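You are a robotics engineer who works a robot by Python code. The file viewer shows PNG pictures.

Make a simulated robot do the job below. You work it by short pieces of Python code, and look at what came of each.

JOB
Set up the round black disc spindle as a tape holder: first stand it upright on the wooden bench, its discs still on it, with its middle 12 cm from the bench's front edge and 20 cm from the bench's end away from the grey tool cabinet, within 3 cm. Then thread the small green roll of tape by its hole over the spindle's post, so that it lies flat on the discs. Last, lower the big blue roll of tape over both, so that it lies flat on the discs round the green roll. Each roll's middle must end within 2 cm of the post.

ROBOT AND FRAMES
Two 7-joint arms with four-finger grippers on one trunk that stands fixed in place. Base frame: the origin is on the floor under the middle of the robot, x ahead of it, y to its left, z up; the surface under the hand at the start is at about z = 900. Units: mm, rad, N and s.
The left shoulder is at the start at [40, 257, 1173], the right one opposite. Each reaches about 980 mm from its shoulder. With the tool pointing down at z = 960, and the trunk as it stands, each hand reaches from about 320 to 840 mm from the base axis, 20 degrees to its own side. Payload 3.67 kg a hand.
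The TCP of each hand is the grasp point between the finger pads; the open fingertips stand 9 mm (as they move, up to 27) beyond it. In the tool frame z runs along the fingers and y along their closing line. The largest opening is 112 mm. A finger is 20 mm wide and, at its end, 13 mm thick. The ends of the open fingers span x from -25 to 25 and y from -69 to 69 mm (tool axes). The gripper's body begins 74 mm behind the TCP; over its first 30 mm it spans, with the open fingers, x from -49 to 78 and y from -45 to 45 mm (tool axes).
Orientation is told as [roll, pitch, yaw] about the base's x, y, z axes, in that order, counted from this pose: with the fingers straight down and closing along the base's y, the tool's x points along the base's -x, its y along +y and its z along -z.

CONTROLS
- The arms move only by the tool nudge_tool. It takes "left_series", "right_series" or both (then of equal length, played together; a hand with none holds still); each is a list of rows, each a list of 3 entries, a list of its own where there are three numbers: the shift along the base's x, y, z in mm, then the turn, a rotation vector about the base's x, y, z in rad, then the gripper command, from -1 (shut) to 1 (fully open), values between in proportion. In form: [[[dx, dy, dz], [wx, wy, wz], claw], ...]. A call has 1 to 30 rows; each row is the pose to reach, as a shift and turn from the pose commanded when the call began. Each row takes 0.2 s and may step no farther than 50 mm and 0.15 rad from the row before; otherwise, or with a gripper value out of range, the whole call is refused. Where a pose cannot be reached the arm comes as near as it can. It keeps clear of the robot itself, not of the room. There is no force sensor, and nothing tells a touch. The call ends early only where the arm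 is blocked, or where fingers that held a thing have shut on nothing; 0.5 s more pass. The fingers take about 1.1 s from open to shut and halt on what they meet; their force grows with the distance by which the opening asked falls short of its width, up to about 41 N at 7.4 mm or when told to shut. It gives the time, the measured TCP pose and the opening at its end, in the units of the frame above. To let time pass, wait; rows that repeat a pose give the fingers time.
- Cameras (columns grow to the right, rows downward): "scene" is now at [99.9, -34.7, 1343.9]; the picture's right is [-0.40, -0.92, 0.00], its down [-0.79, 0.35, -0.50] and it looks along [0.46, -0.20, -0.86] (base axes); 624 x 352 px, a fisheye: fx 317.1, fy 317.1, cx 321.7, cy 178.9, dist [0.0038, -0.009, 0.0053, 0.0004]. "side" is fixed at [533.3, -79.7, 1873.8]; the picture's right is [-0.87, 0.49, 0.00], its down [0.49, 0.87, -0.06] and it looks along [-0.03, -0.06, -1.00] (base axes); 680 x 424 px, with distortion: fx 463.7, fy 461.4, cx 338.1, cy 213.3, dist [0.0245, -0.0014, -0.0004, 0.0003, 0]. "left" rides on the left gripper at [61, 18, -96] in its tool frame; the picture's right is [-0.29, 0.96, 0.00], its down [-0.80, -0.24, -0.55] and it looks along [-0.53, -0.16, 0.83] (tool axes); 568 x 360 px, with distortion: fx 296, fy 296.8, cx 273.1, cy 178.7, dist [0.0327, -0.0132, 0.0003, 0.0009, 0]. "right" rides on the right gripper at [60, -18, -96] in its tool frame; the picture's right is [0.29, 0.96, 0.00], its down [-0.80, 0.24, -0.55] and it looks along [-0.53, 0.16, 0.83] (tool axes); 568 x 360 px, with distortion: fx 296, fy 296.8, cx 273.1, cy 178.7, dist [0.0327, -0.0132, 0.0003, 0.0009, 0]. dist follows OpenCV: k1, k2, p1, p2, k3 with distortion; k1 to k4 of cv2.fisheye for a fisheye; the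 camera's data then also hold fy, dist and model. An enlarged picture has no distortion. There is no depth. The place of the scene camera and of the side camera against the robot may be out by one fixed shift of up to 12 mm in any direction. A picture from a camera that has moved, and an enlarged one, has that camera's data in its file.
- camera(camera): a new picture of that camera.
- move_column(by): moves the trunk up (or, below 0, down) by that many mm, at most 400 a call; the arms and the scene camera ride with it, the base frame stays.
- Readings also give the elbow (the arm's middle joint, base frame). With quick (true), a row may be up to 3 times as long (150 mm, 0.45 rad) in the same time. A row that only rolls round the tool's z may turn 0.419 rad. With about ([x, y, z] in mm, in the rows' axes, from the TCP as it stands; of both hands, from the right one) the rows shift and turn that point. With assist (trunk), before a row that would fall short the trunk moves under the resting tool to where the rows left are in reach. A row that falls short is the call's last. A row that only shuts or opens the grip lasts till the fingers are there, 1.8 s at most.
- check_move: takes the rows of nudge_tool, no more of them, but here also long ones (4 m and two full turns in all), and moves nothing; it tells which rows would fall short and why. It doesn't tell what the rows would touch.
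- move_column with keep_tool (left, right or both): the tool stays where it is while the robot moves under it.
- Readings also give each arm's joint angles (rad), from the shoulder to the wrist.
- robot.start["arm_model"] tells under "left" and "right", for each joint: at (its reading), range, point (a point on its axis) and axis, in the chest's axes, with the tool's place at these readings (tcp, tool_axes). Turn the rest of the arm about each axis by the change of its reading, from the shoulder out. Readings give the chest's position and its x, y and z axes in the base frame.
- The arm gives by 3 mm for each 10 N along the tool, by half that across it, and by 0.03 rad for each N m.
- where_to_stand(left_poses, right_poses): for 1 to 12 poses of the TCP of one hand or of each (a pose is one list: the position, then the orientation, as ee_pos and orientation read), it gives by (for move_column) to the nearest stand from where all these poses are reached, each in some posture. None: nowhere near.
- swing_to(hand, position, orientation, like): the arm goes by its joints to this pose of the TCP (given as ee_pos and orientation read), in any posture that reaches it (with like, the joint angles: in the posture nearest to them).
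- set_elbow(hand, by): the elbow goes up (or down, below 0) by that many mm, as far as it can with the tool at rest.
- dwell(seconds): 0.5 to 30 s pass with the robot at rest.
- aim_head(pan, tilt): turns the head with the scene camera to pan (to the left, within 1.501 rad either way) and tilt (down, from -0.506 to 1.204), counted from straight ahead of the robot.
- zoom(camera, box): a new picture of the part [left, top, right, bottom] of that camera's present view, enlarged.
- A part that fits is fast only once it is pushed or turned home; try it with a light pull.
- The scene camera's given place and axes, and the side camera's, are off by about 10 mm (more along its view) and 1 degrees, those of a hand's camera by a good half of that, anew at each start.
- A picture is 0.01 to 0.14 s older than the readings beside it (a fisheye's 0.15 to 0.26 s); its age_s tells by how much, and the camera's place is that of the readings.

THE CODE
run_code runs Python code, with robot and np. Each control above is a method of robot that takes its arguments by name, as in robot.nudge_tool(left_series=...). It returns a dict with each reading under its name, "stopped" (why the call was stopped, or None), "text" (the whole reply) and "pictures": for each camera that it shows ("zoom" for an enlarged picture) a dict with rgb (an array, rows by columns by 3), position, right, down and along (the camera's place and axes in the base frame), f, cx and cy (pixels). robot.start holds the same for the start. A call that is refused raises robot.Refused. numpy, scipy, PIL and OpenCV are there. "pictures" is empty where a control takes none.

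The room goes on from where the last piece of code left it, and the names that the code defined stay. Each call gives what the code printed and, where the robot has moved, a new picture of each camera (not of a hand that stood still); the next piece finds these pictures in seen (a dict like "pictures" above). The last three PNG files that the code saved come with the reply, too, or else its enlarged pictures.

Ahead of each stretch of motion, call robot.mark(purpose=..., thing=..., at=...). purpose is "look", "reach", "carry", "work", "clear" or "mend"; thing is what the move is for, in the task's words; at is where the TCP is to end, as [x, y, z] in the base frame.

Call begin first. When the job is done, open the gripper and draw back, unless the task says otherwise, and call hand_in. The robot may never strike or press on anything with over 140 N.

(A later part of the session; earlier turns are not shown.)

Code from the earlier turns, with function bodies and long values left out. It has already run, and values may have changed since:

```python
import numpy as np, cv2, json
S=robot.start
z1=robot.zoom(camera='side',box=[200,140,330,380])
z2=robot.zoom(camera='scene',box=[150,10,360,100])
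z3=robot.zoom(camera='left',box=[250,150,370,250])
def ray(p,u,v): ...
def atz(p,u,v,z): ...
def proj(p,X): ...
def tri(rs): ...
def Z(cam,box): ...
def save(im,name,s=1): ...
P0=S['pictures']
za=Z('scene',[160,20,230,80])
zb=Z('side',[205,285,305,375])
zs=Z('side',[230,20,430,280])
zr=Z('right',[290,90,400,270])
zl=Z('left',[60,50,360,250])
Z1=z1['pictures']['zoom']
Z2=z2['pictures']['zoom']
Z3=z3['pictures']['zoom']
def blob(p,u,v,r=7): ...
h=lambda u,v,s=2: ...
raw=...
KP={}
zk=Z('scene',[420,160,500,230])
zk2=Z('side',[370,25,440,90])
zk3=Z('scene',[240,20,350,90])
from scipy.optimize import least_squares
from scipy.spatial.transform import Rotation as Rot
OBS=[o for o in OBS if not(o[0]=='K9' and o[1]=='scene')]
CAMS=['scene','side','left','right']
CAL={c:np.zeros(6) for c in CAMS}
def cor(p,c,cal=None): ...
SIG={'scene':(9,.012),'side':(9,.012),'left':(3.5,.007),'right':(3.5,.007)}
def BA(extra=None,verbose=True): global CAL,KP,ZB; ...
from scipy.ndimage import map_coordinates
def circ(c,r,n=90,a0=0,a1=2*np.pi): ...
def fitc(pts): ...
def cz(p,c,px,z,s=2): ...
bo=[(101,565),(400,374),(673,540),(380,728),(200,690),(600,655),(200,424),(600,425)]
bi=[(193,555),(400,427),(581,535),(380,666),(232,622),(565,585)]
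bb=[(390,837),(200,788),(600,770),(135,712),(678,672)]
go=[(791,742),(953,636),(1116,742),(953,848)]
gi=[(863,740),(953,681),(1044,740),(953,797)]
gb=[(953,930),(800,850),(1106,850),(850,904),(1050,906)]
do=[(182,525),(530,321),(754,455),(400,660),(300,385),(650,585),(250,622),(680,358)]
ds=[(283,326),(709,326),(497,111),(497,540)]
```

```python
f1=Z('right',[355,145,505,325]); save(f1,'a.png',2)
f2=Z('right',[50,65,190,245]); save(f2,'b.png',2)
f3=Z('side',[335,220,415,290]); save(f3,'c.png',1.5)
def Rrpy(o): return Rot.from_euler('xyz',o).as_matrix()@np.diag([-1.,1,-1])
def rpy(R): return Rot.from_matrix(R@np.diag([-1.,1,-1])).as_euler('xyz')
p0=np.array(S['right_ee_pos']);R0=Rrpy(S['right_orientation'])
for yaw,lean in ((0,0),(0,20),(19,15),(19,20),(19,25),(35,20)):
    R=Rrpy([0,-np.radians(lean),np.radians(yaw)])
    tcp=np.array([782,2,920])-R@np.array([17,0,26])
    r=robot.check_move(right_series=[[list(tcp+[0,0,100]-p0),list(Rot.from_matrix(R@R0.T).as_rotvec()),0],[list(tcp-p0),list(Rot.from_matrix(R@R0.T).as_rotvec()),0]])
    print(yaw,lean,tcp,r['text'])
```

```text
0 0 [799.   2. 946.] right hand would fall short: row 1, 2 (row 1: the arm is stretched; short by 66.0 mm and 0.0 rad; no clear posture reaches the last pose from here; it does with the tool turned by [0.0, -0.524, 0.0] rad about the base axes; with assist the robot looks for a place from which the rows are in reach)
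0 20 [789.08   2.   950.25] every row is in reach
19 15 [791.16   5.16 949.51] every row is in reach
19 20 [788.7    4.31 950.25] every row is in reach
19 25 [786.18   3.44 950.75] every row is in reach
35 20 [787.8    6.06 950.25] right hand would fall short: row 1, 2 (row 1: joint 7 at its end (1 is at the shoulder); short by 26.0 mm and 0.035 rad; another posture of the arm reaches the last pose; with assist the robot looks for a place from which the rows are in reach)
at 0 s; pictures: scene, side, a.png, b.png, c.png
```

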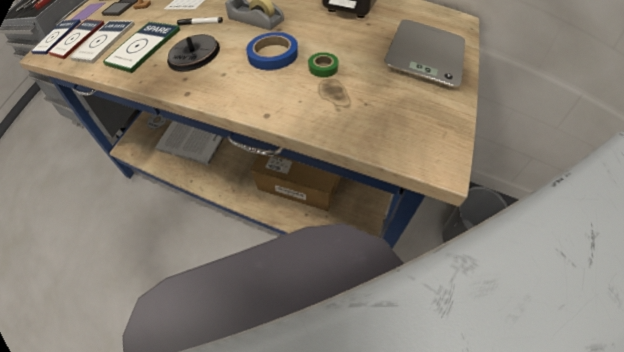

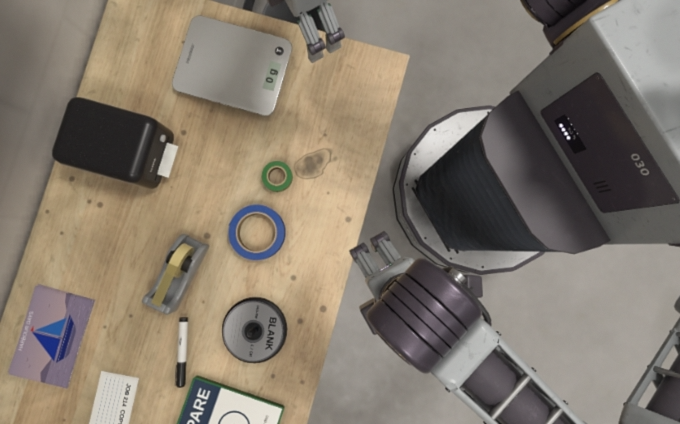

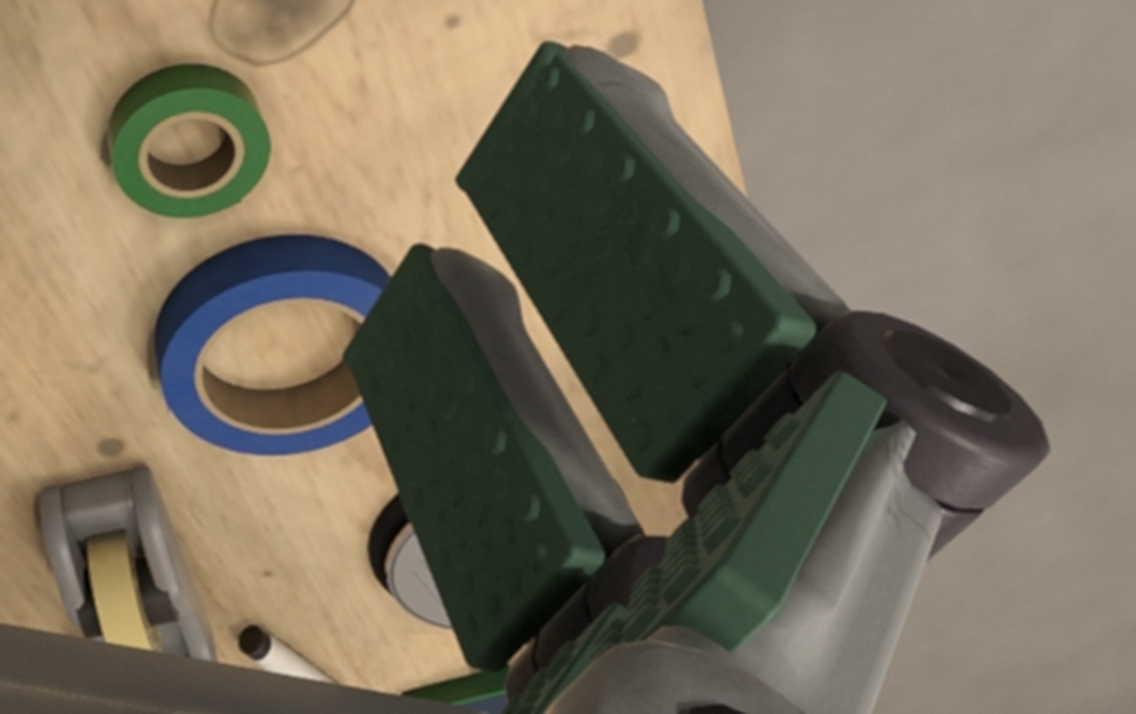

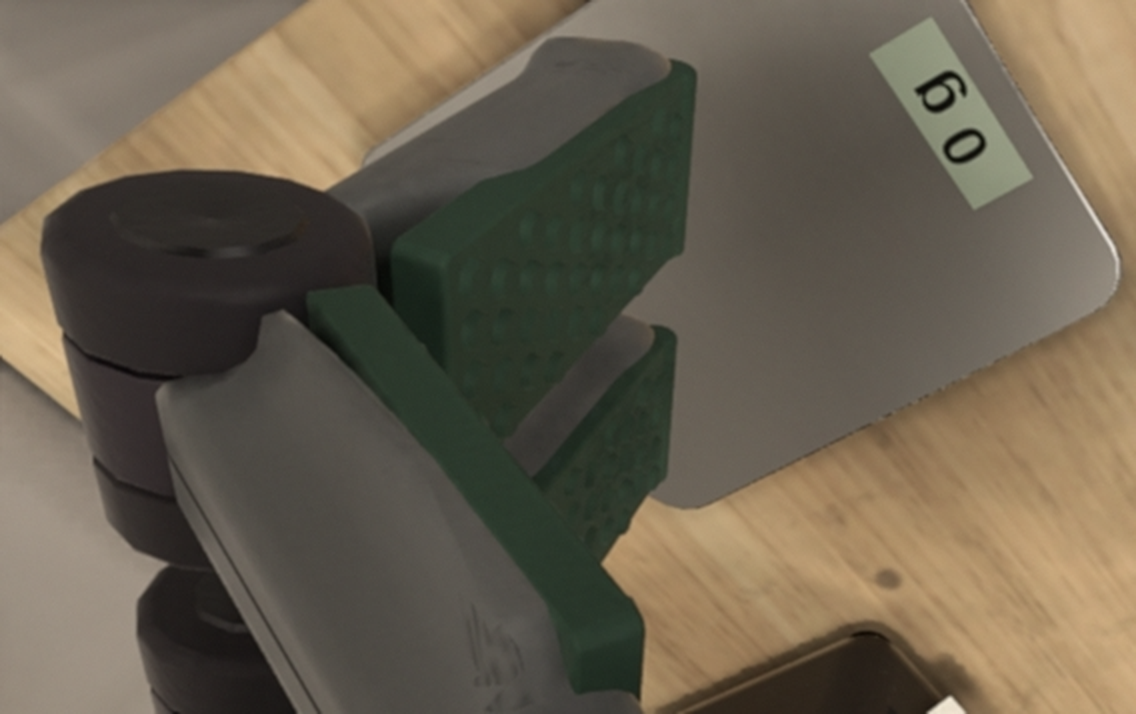

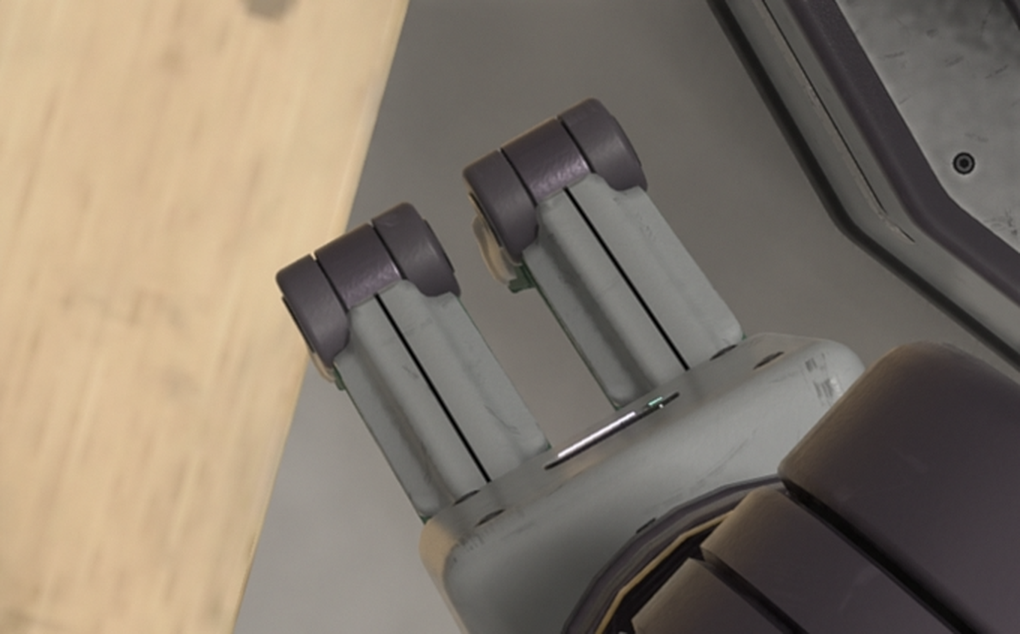

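```python
def toolcam(p,side='right'):
    # nominal camera in the tool frame
    q=dict(p)
    Rt=np.diag([-1.,1,-1])
    for k in('right','down','along'): q[k]=Rt.T@np.array(P0[side][k])
    q['position']=np.array([60,-18,-96.]) if side=='right' else np.array([61,18,-96.])
    return q
FT=[(f1,(545,43),(25,56,9)),(f1,(457,181),(5,56,9)),(f1,(416,245),(-5,56,9)),(f1,(343,358),(-25,56,9)),
    (f2,(696,68),(25,-56,9)),(f2,(684,252),(5,-56,9)),(f2,(676,332),(-5,-56,9)),(f2,(667,474),(-25,-56,9))]
FB=[(f1,(780,335),56),(f1,(640,472),56),(f1,(570,560),56),(f1,(470,665),56),(f2,(445,262),-56)]
def show(cal):
    for p,uv,X in FT:
        o,d=ray(cor(toolcam(p),'right',{'right':cal}),*h(*uv));print(X,o+d*(X[1]-o[1])/d[1])
    for p,uv,y in FB:
        o,d=ray(cor(toolcam(p),'right',{'right':cal}),*h(*uv));print('base',o+d*(y-o[1])/d[1])
show(np.zeros(6))
def rf(x):
    r=[]
    for p,uv,X in FT:
        X=np.array(X,float);X[0]-=np.sign(X[0]-15*np.sign(X[0]))*x[6];X[2]-=0.3
        o,d=ray(cor(toolcam(p),'right',{'right':x[:6]}),*h(*uv));r+=list(np.cross(X-o,d)/0.3)
    return np.r_[r,x[:3]/[4,4,7],x[3:6]/.008,x[6]/1]
s=least_squares(rf,np.zeros(7));print(s.x[:3],np.degrees(s.x[3:6]),s.x[6],s.cost);show(s.x[:6])
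# bench edges
def edgepts(p,a,b,n=25,w=5):
    g=p['rgb'].astype(float);g=cv2.GaussianBlur(g[...,0]-g[...,2],(0,0),1)
    a=np.array(a,float);b=np.array(b,float);t=(b-a)/np.linalg.norm(b-a);nn=np.array([-t[1],t[0]])
    out=[]
    for s_ in np.linspace(0,1,n):
        c=a+(b-a)*s_;ss=np.linspace(-w,w,81);q=c+ss[:,None]*nn
        v=np.abs(np.gradient(map_coordinates(g,[q[:,1],q[:,0]],order=3,mode='nearest')))
        out.append(q[v.argmax()])
    return np.array(out)
def line(p,c,a,b):
    X=np.array([atz(cor(p,c),u,v,ZB-1)[:2] for u,v in edgepts(p,a,b)])
    m=X.mean(0);d=np.linalg.svd(X-m)[2][0];d*=np.sign(d[0]);nn=np.array([-d[1],d[0]])
    print(c,m,np.degrees(np.arctan2(d[1],d[0])),'sd',np.std((X-m)@nn),'corner off',(KP['C'][:2]-m)@nn);return m,d
Lf=line(P0['side'],'side',(406,68),(361,235));Lf2=line(P0['side'],'side',(347,285),(312,415))
Le=line(P0['side'],'side',(400,53),(350,40))
line(P0['right'],'right',(426,4),(462,190));line(P0['right'],'right',(120,17),(10,100))
```

```text
(25, 56, 9) [19.63 56.   11.27]
(5, 56, 9) [ 1.49 56.   11.05]
(-5, 56, 9) [-7.93 56.   10.97]
(-25, 56, 9) [-26.5  56.   10.9]
(25, -56, 9) [ 10.26 -56.    34.87]
(5, -56, 9) [-12.95 -56.    36.1 ]
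(-5, -56, 9) [-23.96 -56.    35.56]
(-25, -56, 9) [-47.38 -56.    36.81]
base [ 19.31  56.   -31.79]
base [  2.64  56.   -30.8 ]
base [ -8.13  56.   -31.5 ]
base [-24.67  56.   -31.17]
base [ 12.14 -56.   -19.45]
[ -1.57  -2.39 -13.16] [-0.12 -0.38  0.11] 0.14870793616141267 3.9767124704521035
(25, 56, 9) [24.63 56.    8.79]
(5, 56, 9) [ 5.22 56.    8.63]
(-5, 56, 9) [-4.88 56.    8.59]
(-25, 56, 9) [-24.83  56.     8.61]
(25, -56, 9) [ 24.81 -56.     8.33]
(5, -56, 9) [  4.76 -56.     8.96]
(-5, -56, 9) [ -4.71 -56.     8.29]
(-25, -56, 9) [-24.75 -56.     8.94]
base [ 24.53  56.   -37.23]
base [  6.73  56.   -36.15]
base [ -4.79  56.   -36.88]
base [-22.52  56.   -36.51]
base [ 26.38 -56.   -38.71]
side [ 369.97 -195.75] 45.4601246386634 sd 0.3453927650950504 corner off 0.4018462190731602
side [671.23 109.52] 45.39287740607397 sd 0.3201356107747962 corner off 0.2551174826538413
side [ 272.49 -402.72] -44.48971332236112 sd 0.1513552695097401 corner off 0.5603580610334018
right [ 427.05 -140.69] 45.20889096824781 sd 1.1150180038665203 corner off 1.174305095217777
right [ 519.17 -645.73] -44.64170184796258 sd 0.08487083125225511 corner off -0.06720292081380146
at 0 s; pictures: none, as the robot has not moved
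```

```python
g1=Z('left',[400,50,520,250]); save(g1,'a.png',2)
g2=Z('left',[60,145,200,290]); save(g2,'b.png',2)
```

```text
at 0 s; pictures: a.png, b.png
```

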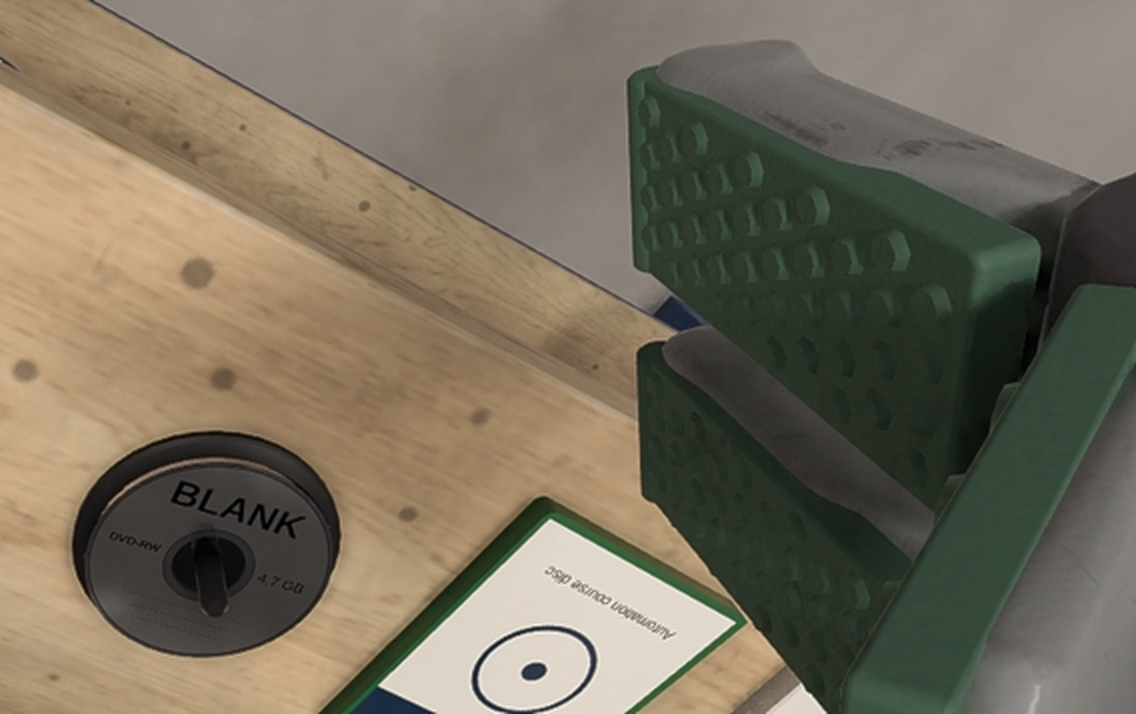

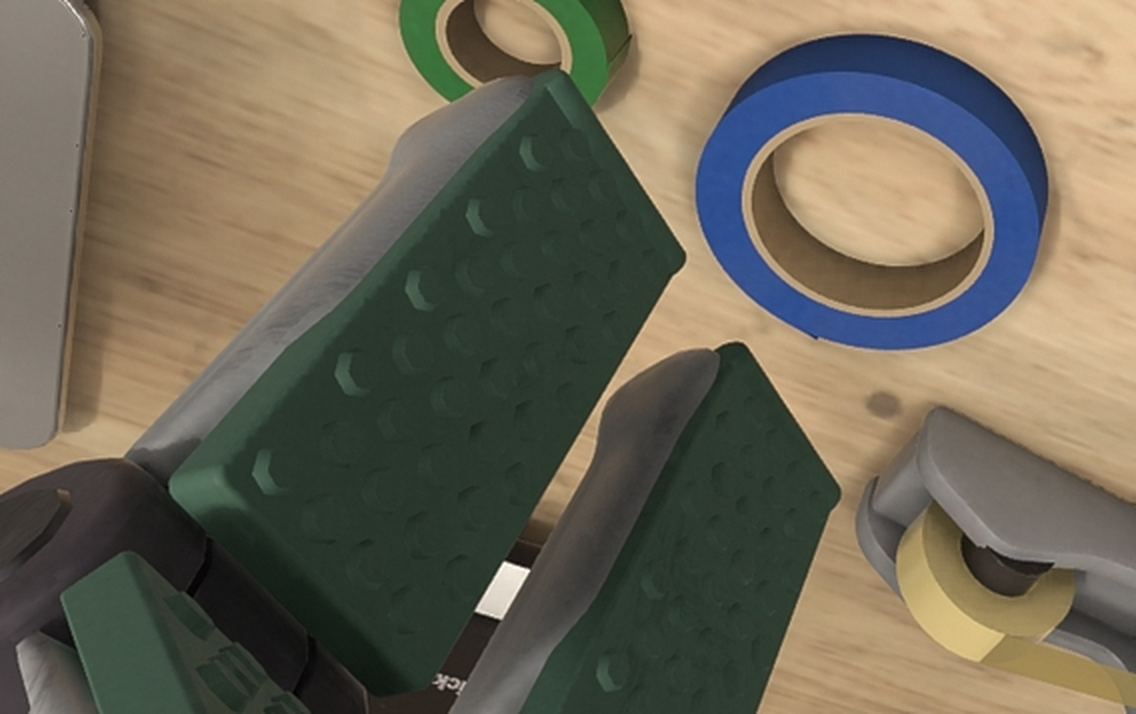

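```python
FTL=[(g1,(627,78),(25,56,9)),(g1,(634,268),(5,56,9)),(g1,(638,348),(-5,56,9)),(g1,(641,497),(-25,56,9)),
     (g2,(565,68),(25,-56,9)),(g2,(687,258),(5,-56,9)),(g2,(743,342),(-5,-56,9)),(g2,(842,494),(-25,-56,9))]
def prep(p,u,v):
    o,d=ray(p,u,v);R=np.array([p['right'],p['down'],p['along']],float).T
    dc=np.linalg.solve(R,d);U,_,Vt=np.linalg.svd(R);return o,U@Vt,dc/np.linalg.norm(dc)
FPRE=[]
for side,L in(('right',FT),('left',FTL)):
    for p,uv,X in L:
        X=np.array(X,float);X[2]-=0.3
        FPRE.append((side,X)+prep(toolcam(p,side),*h(*uv)))
SIG={'scene':(np.array([9,9,15]),.012),'side':(np.array([9,9,15]),.012),'left':(np.array([3.5,3.5,8]),.007),'right':(np.array([3.5,3.5,8]),.007)}
def BA(verbose=True):
    global CAL,KP,ZB,SHOT
    names=sorted({o[0] for o in OBS})
    X0=[]
    for n in names:
        rs=[ray(cor(o[2],o[1]),o[3],o[4]) for o in OBS if o[0]==n]
        X0.append(tri(rs)[0])
    key=lambda c,p:(c,)+tuple(np.round(p['position'],1))
    shots=sorted({key(o[1],o[2]) for o in OBS});ns=len(shots)
    I=np.array([names.index(o[0]) for o in OBS]);CI=np.array([CAMS.index(o[1]) for o in OBS]);SI=np.array([shots.index(key(o[1],o[2])) for o in OBS])
    pr=[prep(*o[2:]) for o in OBS];O=np.array([a[0] for a in pr]);RR=np.array([a[1] for a in pr]);DC=np.array([a[2] for a in pr])
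    pl=np.array([1/0.3 if n[0]=='K' else (1/1.5 if n=='C' else 0) for n in names])
    def res(x):
        cal=x[:24].reshape(4,6);zb_=x[24];sh=x[25:25+6*ns].reshape(-1,6);X=x[25+6*ns:].reshape(-1,3)
        tot=cal[CI]+sh[SI]
        v=Rot.from_rotvec(-tot[:,3:]).apply(np.einsum('nji,nj->ni',RR,X[I]-O)-tot[:,:3]);L=np.linalg.norm(v,axis=1)[:,None]
        r=[((v/L-DC)*L/0.5).ravel()]
        for ci,c in enumerate(CAMS): r+=[cal[ci][:3]/SIG[c][0],cal[ci][3:]/SIG[c][1]]
        r+=[(sh[:,:3]/1.0).ravel(),(sh[:,3:]/0.002).ravel(),(X[:,2]-zb_)*pl,[(zb_-900)/15]]
        for side,Xf,o,R,dc in FPRE:
            c=cal[CAMS.index(side)];v=Rot.from_rotvec(-c[3:]).apply(R.T@(Xf-o)-c[:3]);L=np.linalg.norm(v);r.append((v/L-dc)*L/0.6)
        return np.concatenate(r)
    x0=np.r_[np.concatenate([CAL[c] for c in CAMS]),ZB,np.zeros(6*ns),np.ravel(X0)]
    s=least_squares(res,x0,x_scale='jac')
    sd=np.sqrt(np.diag(np.linalg.inv(s.jac.T@s.jac)))
    CAL={c:s.x[6*i:6*i+6] for i,c in enumerate(CAMS)};ZB=s.x[24]
    SHOT=dict(zip(shots,s.x[25:25+6*ns].reshape(-1,6)))
    KP=dict(zip(names,s.x[25+6*ns:].reshape(-1,3)))
    e=np.linalg.norm(s.fun[:3*len(OBS)].reshape(-1,3),axis=1)*0.5
    if verbose:
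        for c in CAMS: print(c,CAL[c][:3],np.degrees(CAL[c][3:]))
        for k,v in SHOT.items(): print('  shot',k[0],np.array(k[1:]),v[:3],np.degrees(v[3:]))
        print('bench z',ZB,sd[24])
        for i,n in enumerate(names):
            if n[0]!='K' or n in('K4','K6'): print(n,KP[n],sd[25+6*ns+3*i:28+6*ns+3*i])
        print('rms',np.sqrt((e**2).mean()),[(o[0],o[1],round(x,1)) for o,x in zip(OBS,e) if x>1.0])
def cs(p,c):
    k=(c,)+tuple(np.round(p['position'],1))
    return cor(p,c,{c:CAL[c]+SHOT.get(k,0)})
BA()
def cz(p,c,px,z,s=2): 
    q=cs(p,c);a=fitc([atz(q,*h(u,v,s),z) for u,v in px]);return a[0],round(float(a[1]),2),round(float(a[2]),2)
print('blue',cz(zk3,'scene',bo,ZB+25),cz(zk3,'scene',bi,ZB+25),cz(zk3,'scene',bb,ZB))
print('green',cz(zk3,'scene',go,ZB+19),cz(zk3,'scene',gi,ZB+19),cz(zk3,'scene',gb,ZB))
print('disc',cz(za,'scene',do,ZB+17,1.5),cz(zb,'side',ds,ZB+17,1.5))
Lf=line(P0['side'],'side',(406,68),(361,235))
ef=Lf[1];ed=np.array([ef[1],-ef[0]])
TGT=KP['C'][:2]+200*ef+120*ed;print('target',TGT)
```

```text
scene [10.22  5.52 25.74] [ 0.88 -0.11 -0.45]
side [-9.87 10.99 15.18] [ 0.2   0.26 -0.14]
left [-4.   -2.2   0.82] [ 0.42 -0.05  0.41]
right [ -2.02  -2.87 -13.23] [-0.32 -0.22  0.1 ]
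  shot left [ 447.8   36.  1324.1] [ 0.03 -0.28  0.18] [0.04 0.01 0.03]
  shot right [ 360.6 -411.9 1289. ] [-0.    0.29 -0.43] [-0.04 -0.    0.01]
  shot scene [  99.9  -34.7 1343.9] [0.13 0.07 0.11] [ 0.02 -0.   -0.01]
  shot side [ 533.3  -79.7 1873.8] [-0.12  0.14  0.07] [ 0.01  0.01 -0.  ]
bench z 897.3368195599456 2.516193282740701
C [ 214.53 -352.08  897.4 ] [1.63 1.96 2.8 ]
K4 [ 454.9  -289.74  897.34] [1.36 1.38 2.52]
K6 [656.52 -59.05 897.32] [2.09 1.44 2.53]
tip [775.24  -5.14 947.12] [2.74 1.65 2.36]
rms 0.21341194598742047 []
blue (array([ 674.73, -175.87]), 55.97, 0.43) (array([ 674.48, -176.06]), 37.91, 0.24) (array([ 674.92, -175.99]), 55.99, 0.36)
green (array([ 583.62, -258.34]), 30.96, 0.03) (array([ 583.9 , -258.46]), 17.11, 0.16) (array([ 583.7 , -258.28]), 30.85, 0.15)
disc (array([776.17,  -5.52]), 59.57, 0.88) (array([775.59,  -5.08]), 60.28, 0.21)
side [ 365.54 -200.32] 45.23676584239413 sd 0.343361756491052 corner off 0.35682876262074015
target [ 440.57 -294.58]
at 0 s; pictures: none, as the robot has not moved
```

```python
from scipy.spatial.transform import Slerp
from scipy.interpolate import BSpline
CMD={'p':np.array([419.7,-393.3,1194.0]),'R':Rrpy([0,0,0]),'g':1.0}
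LOG=[]
claw=lambda w: float(np.clip(2*w/112-1,-1,1))
def plan(ctrl,R1=None,g1=None,vmax=44,nmin=3,gspan=(0,0.8),rspan=(0,1),n=None):
    pts=np.array([CMD['p']]+[np.array(c,float) for c in ctrl]);k=min(2,len(pts)-1)
    kn=np.r_[np.zeros(k),np.linspace(0,1,len(pts)-k+1),np.ones(k)]
    C=BSpline(kn,pts,k)(np.linspace(0,1,600));s=np.r_[0,np.cumsum(np.linalg.norm(np.diff(C,axis=0),axis=1))]
    R1=CMD['R'] if R1 is None else R1;g1=CMD['g'] if g1 is None else g1
    w=Rot.from_matrix(R1@CMD['R'].T).as_rotvec()
    if n is None: n=int(max(nmin,np.ceil(1.5*s[-1]/vmax),np.ceil(1.5*np.linalg.norm(w)/(rspan[1]-rspan[0])/0.135)))
    rows=[]
    for i in range(1,n+1):
        t=i/n;e=3*t*t-2*t**3
        p=np.array([np.interp(e*s[-1],s,C[:,j]) for j in range(3)]) if s[-1]>1e-6 else C[-1]
        a=np.clip((t-gspan[0])/(gspan[1]-gspan[0]),0,1);b=np.clip((e-rspan[0])/(rspan[1]-rspan[0]),0,1)
        rows.append([[float(x) for x in p-CMD['p']],[float(x) for x in w*b],float(CMD['g']+(g1-CMD['g'])*a)])
    return rows
def go(rows):
    r=robot.nudge_tool(right_series=rows)
    CMD['p']=CMD['p']+rows[-1][0];CMD['R']=Rot.from_rotvec(rows[-1][1]).as_matrix()@CMD['R'];CMD['g']=rows[-1][2]
    LOG.append((dict(CMD),r))
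    print(r['text']);print('stopped',r['stopped'],'cmd',CMD['p'],rpy(CMD['R']).round(3).tolist())
    return r
Rs=Rrpy([0,-np.radians(20),np.radians(15)])
pre=np.array([775.3,-5.2,975])-Rs@np.array([18,0,26])
rows=plan([[660,-250,1110],pre],Rs,claw(46))
c=robot.check_move(right_series=rows);print(len(rows),pre,c['text'])
if 'every row is in reach' in c['text']:
    robot.mark(purpose='reach',thing='round black disc spindle',at=[float(x) for x in pre-[0,0,53]])
    r1=go(rows)
```

```text
20 [ 783.05   -3.12 1005.59] every row is in reach
time_s: 5.1
left_ee_pos: [507.8, 19.9, 1226.4]
left_orientation: [0.003, 0.001, 0.0]
left_opening: 112.3
left_joint angles: [1.838, 0.358, -1.222, 1.529, -1.318, 2.012, -1.869]
left_elbow: [363.2, 351.1, 1272.9]
right_ee_pos: [781.9, -2.9, 1008.5]
right_orientation: [0.004, -0.351, 0.26]
right_opening: 45.9
right_joint angles: [1.751, 0.134, -1.784, 0.909, -1.491, 1.222, -2.618]
right_elbow: [388.2, -273.0, 1229.1]
right joints allow a turn about the tool's z of: [5.585, -0.349]
trunk travel left (down, up): [-294.0, 220.0]
chest position: [6.2, -0.4, 1171.6]
chest axes: [[1.0, 0.0, -0.0056], [0.0, 1.0, -0.0002], [0.0056, 0.0002, 1.0]]
head pan, tilt: [-0.412, 1.037]
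stopped None cmd [ 783.05   -3.12 1005.59] [0.0, -0.349, 0.262]
at 5 s; pictures: scene, right, side
```

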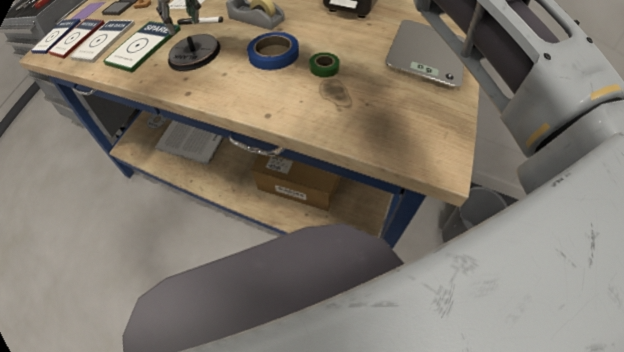

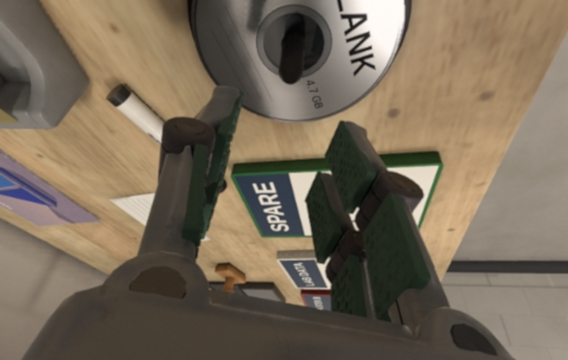

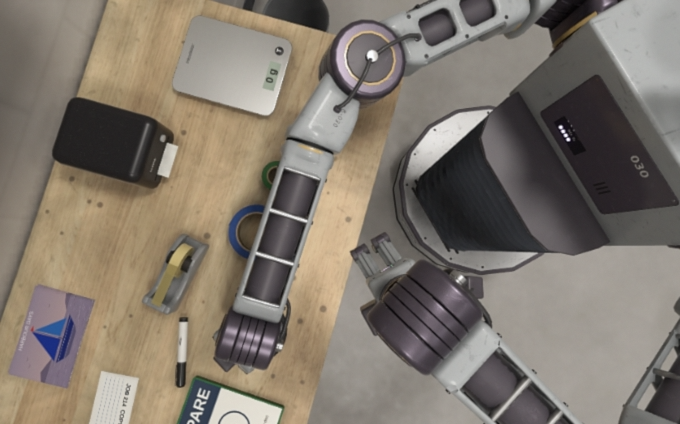

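```python
P1=dict(seen)
print({a:b for a,b in P1['right'].items() if a!='rgb'});print({a:b for a,b in P1['scene'].items() if a!='rgb'})
h1=Z('right',[170,0,470,200]); save(h1,'a.png',2.5)
h2=Z('scene',[145,0,225,75]); save(h2,'b.png',2)
h3=Z('left',[250,160,370,290]); save(h3,'c.png',2.5)
print({a:b for a,b in h3.items() if a!='rgb'})
```

```text
{'position': array([ 701.4,  -43.9, 1078.5]), 'right': array([-0.51,  0.86, -0.1 ]), 'down': array([0.48, 0.37, 0.79]), 'along': array([ 0.72,  0.36, -0.6 ]), 'f': 296.0, 'cx': 273.1, 'cy': 178.7, 'fy': 296.8, 'dist': array([ 0.03, -0.01,  0.  ,  0.  ,  0.  ]), 'model': 'radial', 'age_s': 0.017}
{'position': array([ 101.9,  -32.2, 1343.7]), 'right': array([-0.4 , -0.92,  0.  ]), 'down': array([-0.79,  0.34, -0.5 ]), 'along': array([ 0.46, -0.2 , -0.86]), 'f': 317.1, 'cx': 321.7, 'cy': 178.9, 'fy': 317.1, 'dist': array([ 0.  , -0.01,  0.01,  0.  ]), 'model': 'fisheye', 'age_s': 0.194}
{'position': array([ 447. ,   36.9, 1325.2]), 'right': array([0.29, 0.96, 0.  ]), 'down': array([ 0.8 , -0.24,  0.55]), 'along': array([ 0.53, -0.16, -0.83]), 'f': 819.0, 'cx': 182.3, 'cy': 51.5, 'age_s': 0.032}
at 5 s; pictures: a.png, b.png, c.png
```

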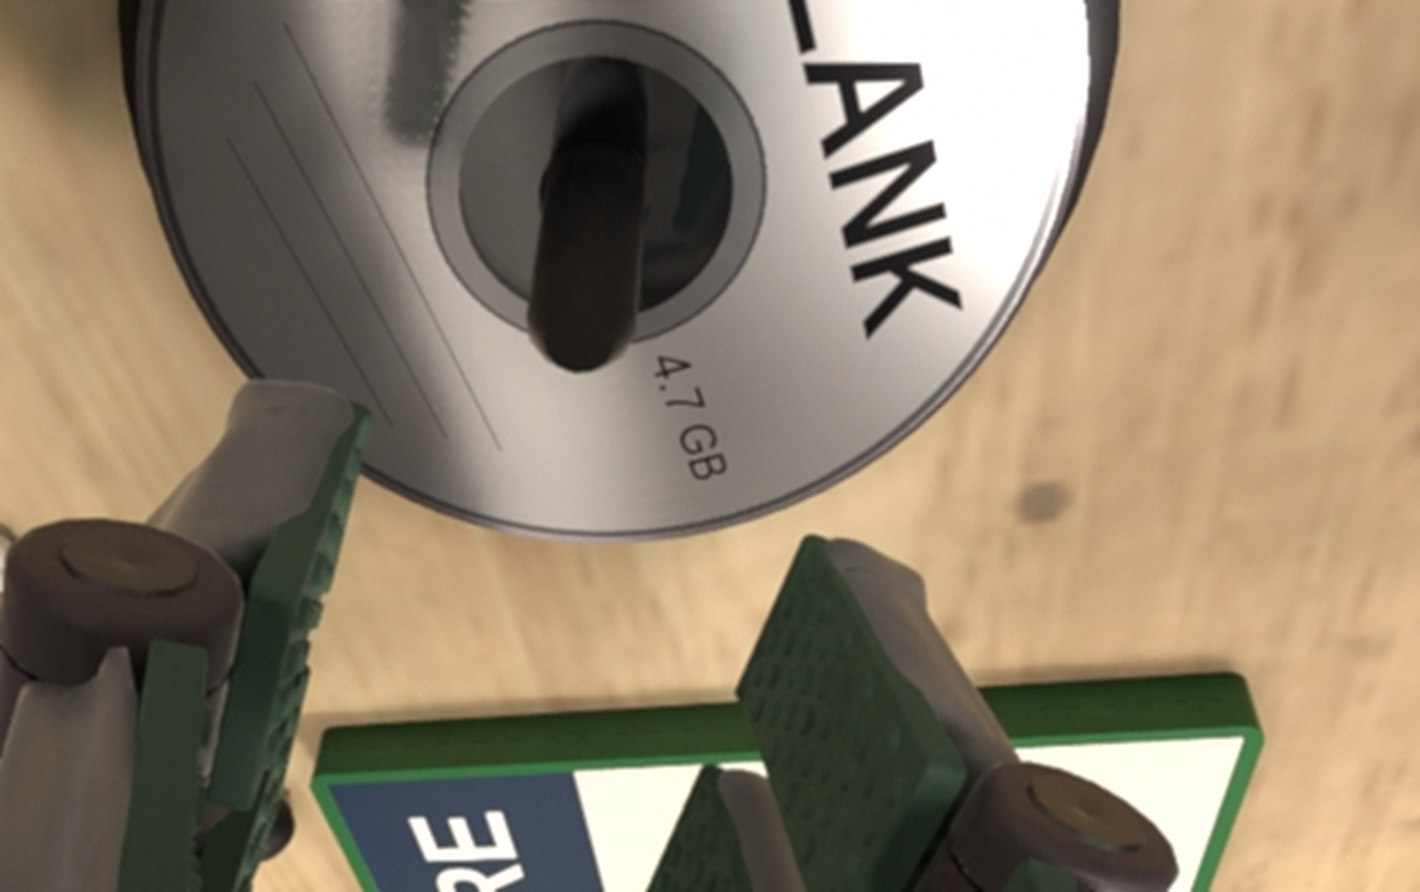

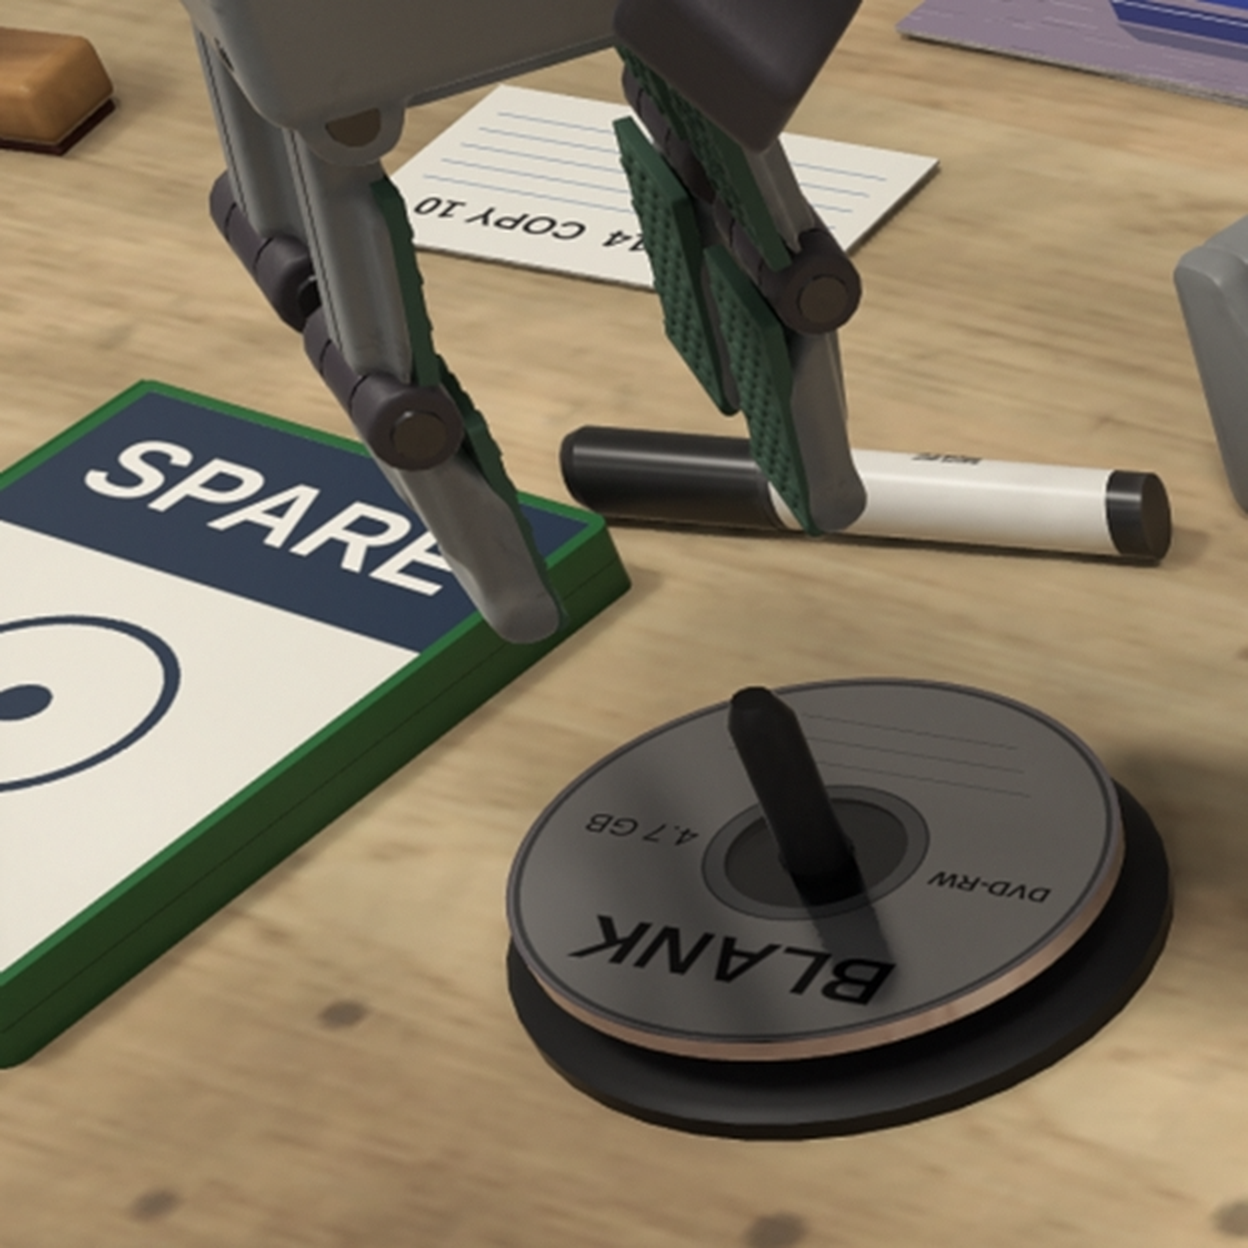

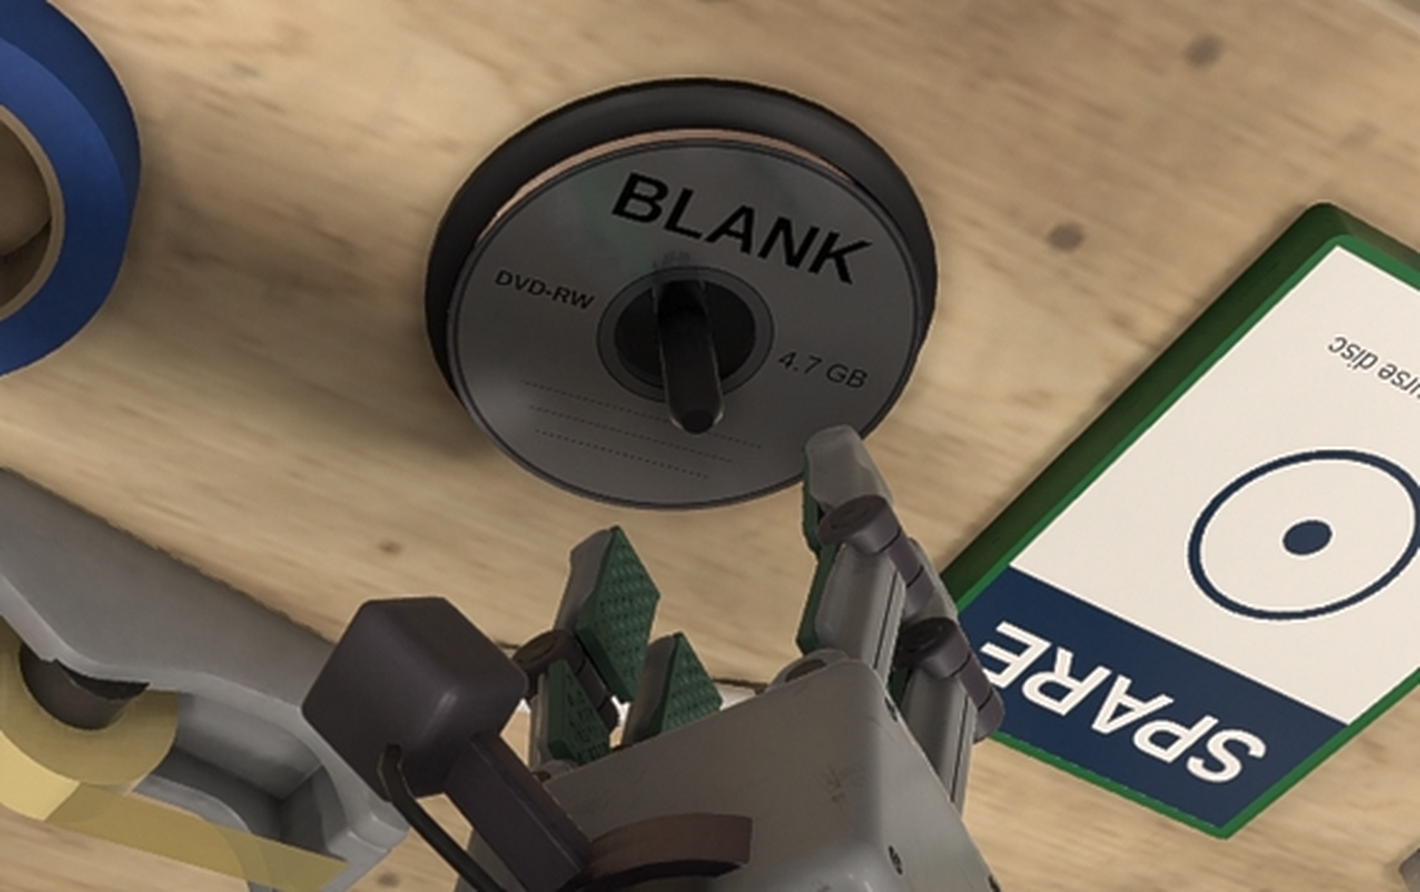

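```python
def add(n,c,p,u,v,s): OBS.append((n,c,p,*h(u,v,s)))
add('K9','right',h1,1044,501,2.5);add('K9','scene',h2,342,1014,2);add('K9','left',h3,1066,237,2.5)
add('K8','scene',h2,775,1231,2);add('K12','left',h3,391,548,2.5)
add('K13','scene',h2,155,1204,2);add('K13','left',h3,1204,51,2.5)
OBS.append(('K13','right',P1['right'],*blob(P1['right'],488,98,8)))
add('hub','right',h1,597,185,2.5);add('hub','scene',h2,816,852,2);add('hub','left',h3,686,334,2.5);add('hub','side',zb,496,326,1.5)
add('tip','scene',h2,751,698,2);add('tip','left',h3,696,420,2.5);add('tip','right',h1,581,347,2.5)
add('s1','right',h1,1245,738,2.5);add('s1','left',h3,1337,246,2.5)
add('s2','right',h1,329,785,2.5);add('s2','scene',h2,590,521,2)
add('f1','right',h1,371,412,2.5);add('f1','scene',h2,808,533,2);add('f1','left',h3,619,526,2.5)
add('f2','right',h1,810,536,2.5);add('f2','scene',h2,565,624,2)
BA()
def tcp_from(p):
    # TCP pose implied by the right camera's given pose, with the shot's correction
    k=('right',)+tuple(np.round(p['position'],1));q=cor(p,'right',{'right':SHOT.get(k,np.zeros(6))})
    t=cor(toolcam(p),'right',{'right':np.zeros(6)})
    Rw=np.array([q['right'],q['down'],q['along']]).T;Rt=np.array([t['right'],t['down'],t['along']]).T
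    R=Rw@Rt.T;return q['position']-R@t['position'],R
pt,Rt=tcp_from(h1);print('tcp',pt,rpy(Rt).round(3).tolist())
for n in('f1','f2'):print(n,Rt.T@(KP[n]-pt))
def tool_at_y(p,uv,y,s):
    o,d=ray(cor(toolcam(p),'right'),*h(*uv,s));return o+d*(y-o[1])/d[1]
def tool_at_x(p,uv,x,s):
    o,d=ray(cor(toolcam(p),'right'),*h(*uv,s));return o+d*(x-o[0])/d[0]
for uv,x in(((810,536),24.7),((737,692),5.2),((705,766),-5),((371,412),24.7)):print(tool_at_x(h1,uv,x,2.5))
rim=[(152,100),(175,230),(250,378),(400,490),(590,537),(800,499),(950,398),(1060,220),(1092,60)]
for z in(912,914,916,918):print(z,cz(h1,'right',rim,z,2.5))
```

```text
scene [10.91  4.53 25.64] [ 0.86 -0.09 -0.39]
side [-10.52  10.61  16.8 ] [ 0.26  0.31 -0.1 ]
left [-3.47 -2.16  0.96] [ 0.45 -0.27  0.4 ]
right [ -2.1   -2.96 -13.26] [-0.36 -0.18  0.18]
  shot left [ 447.    36.9 1325.2] [ 0.02 -0.19  0.62] [ 0.02 -0.03  0.  ]
  shot left [ 447.8   36.  1324.1] [-0.36  0.    0.08] [0.02 0.01 0.04]
  shot right [ 360.6 -411.9 1289. ] [-0.15  0.02 -0.65] [-0.02 -0.02 -0.01]
  shot right [ 701.4  -43.9 1078.5] [0.56 0.56 0.05] [-0.04  0.04  0.04]
  shot scene [  99.9  -34.7 1343.9] [ 0.08 -0.03  0.2 ] [ 0.02  0.01 -0.03]
  shot scene [ 101.9  -32.2 1343.7] [ 0.05  0.08 -0.09] [-0.   -0.01  0.01]
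  shot side [ 533.3  -79.7 1873.8] [-0.13  0.13  0.07] [ 0.01  0.01 -0.  ]
bench z 898.9302999955376 1.6933014365411696
C [ 214.43 -352.28  898.98] [1.46 1.82 2.04]
K4 [ 454.27 -290.26  898.94] [1.02 1.18 1.71]
K6 [655.45 -60.44 898.92] [1.19 0.89 1.72]
f1 [776.82 -28.48 974.82] [1.91 0.91 1.91]
f2 [764.68  18.07 974.28] [1.6  1.13 1.62]
hub [773.9   -6.72 915.96] [1.56 0.98 1.86]
s1 [796.73 153.88 913.7 ] [1.8  1.64 1.9 ]
s2 [915.68  18.53 915.4 ] [5.13 1.48 3.32]
tip [773.87  -6.83 948.79] [1.53 0.95 1.65]
rms 0.26909050215887587 []
tcp [ 783.05   -2.55 1009.39] [0.004, -0.351, 0.259]
f1 [ 23.78 -23.57  28.02]
f2 [23.78 24.53 28.79]
[24.7  23.56 25.96]
[ 5.2  23.24 25.85]
[-5.   23.36 25.79]
[ 24.7  -23.47  25.18]
912 (array([776.25,  -4.84]), 60.77, 0.47)
914 (array([775.27,  -5.37]), 60.06, 0.47)
916 (array([774.29,  -5.9 ]), 59.36, 0.46)
918 (array([773.3 ,  -6.43]), 58.65, 0.46)
at 5 s; pictures: none, as the robot has not moved
```

```python
CMD['p']=np.array([782.8,-2.8,1008.8])
gp=CMD['p']+[-1.5,-2.0,-55]
rows=plan([gp],g1=claw(36),n=6)
rows.append([rows[-1][0],rows[-1][1],-1.0])
c=robot.check_move(right_series=rows);print(c['text'])
if 'every row is in reach' in c['text']:
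    robot.mark(purpose='reach',thing='round black disc spindle',at=[float(x) for x in gp])
    r2=go(rows)
    i1=Z('right',[170,20,430,220]); save(i1,'a.png',2)
    i2=Z('scene',[145,0,225,75]); save(i2,'b.png',2)
    i3=Z('left',[250,160,370,290]); save(i3,'c.png',2.5)
    print(tcp_from(i1)[0])
```

```text
every row is in reach
time_s: 7.3
left_ee_pos: [507.8, 19.9, 1226.3]
left_orientation: [0.003, 0.001, 0.0]
left_opening: 112.3
left_joint angles: [1.838, 0.358, -1.222, 1.529, -1.318, 2.012, -1.869]
left_elbow: [363.2, 351.1, 1272.9]
right_ee_pos: [780.1, -4.3, 953.7]
right_orientation: [0.002, -0.343, 0.26]
right_opening: 13.0
right_joint angles: [1.682, 0.145, -1.812, 0.93, -1.525, 1.154, -2.594]
right_elbow: [390.3, -276.6, 1202.5]
right joints allow a turn about the tool's z of: [5.585, -0.349]
trunk travel left (down, up): [-294.0, 220.0]
chest position: [6.3, -0.4, 1171.6]
chest axes: [[1.0, 0.0, -0.0057], [0.0, 1.0, -0.0002], [0.0057, 0.0002, 1.0]]
head pan, tilt: [-0.412, 1.037]
stopped None cmd [781.3  -4.8 953.8] [0.0, -0.349, 0.262]
[779.08  -4.55 952.62]
at 7 s; pictures: scene, right, side, a.png, b.png, c.png
```

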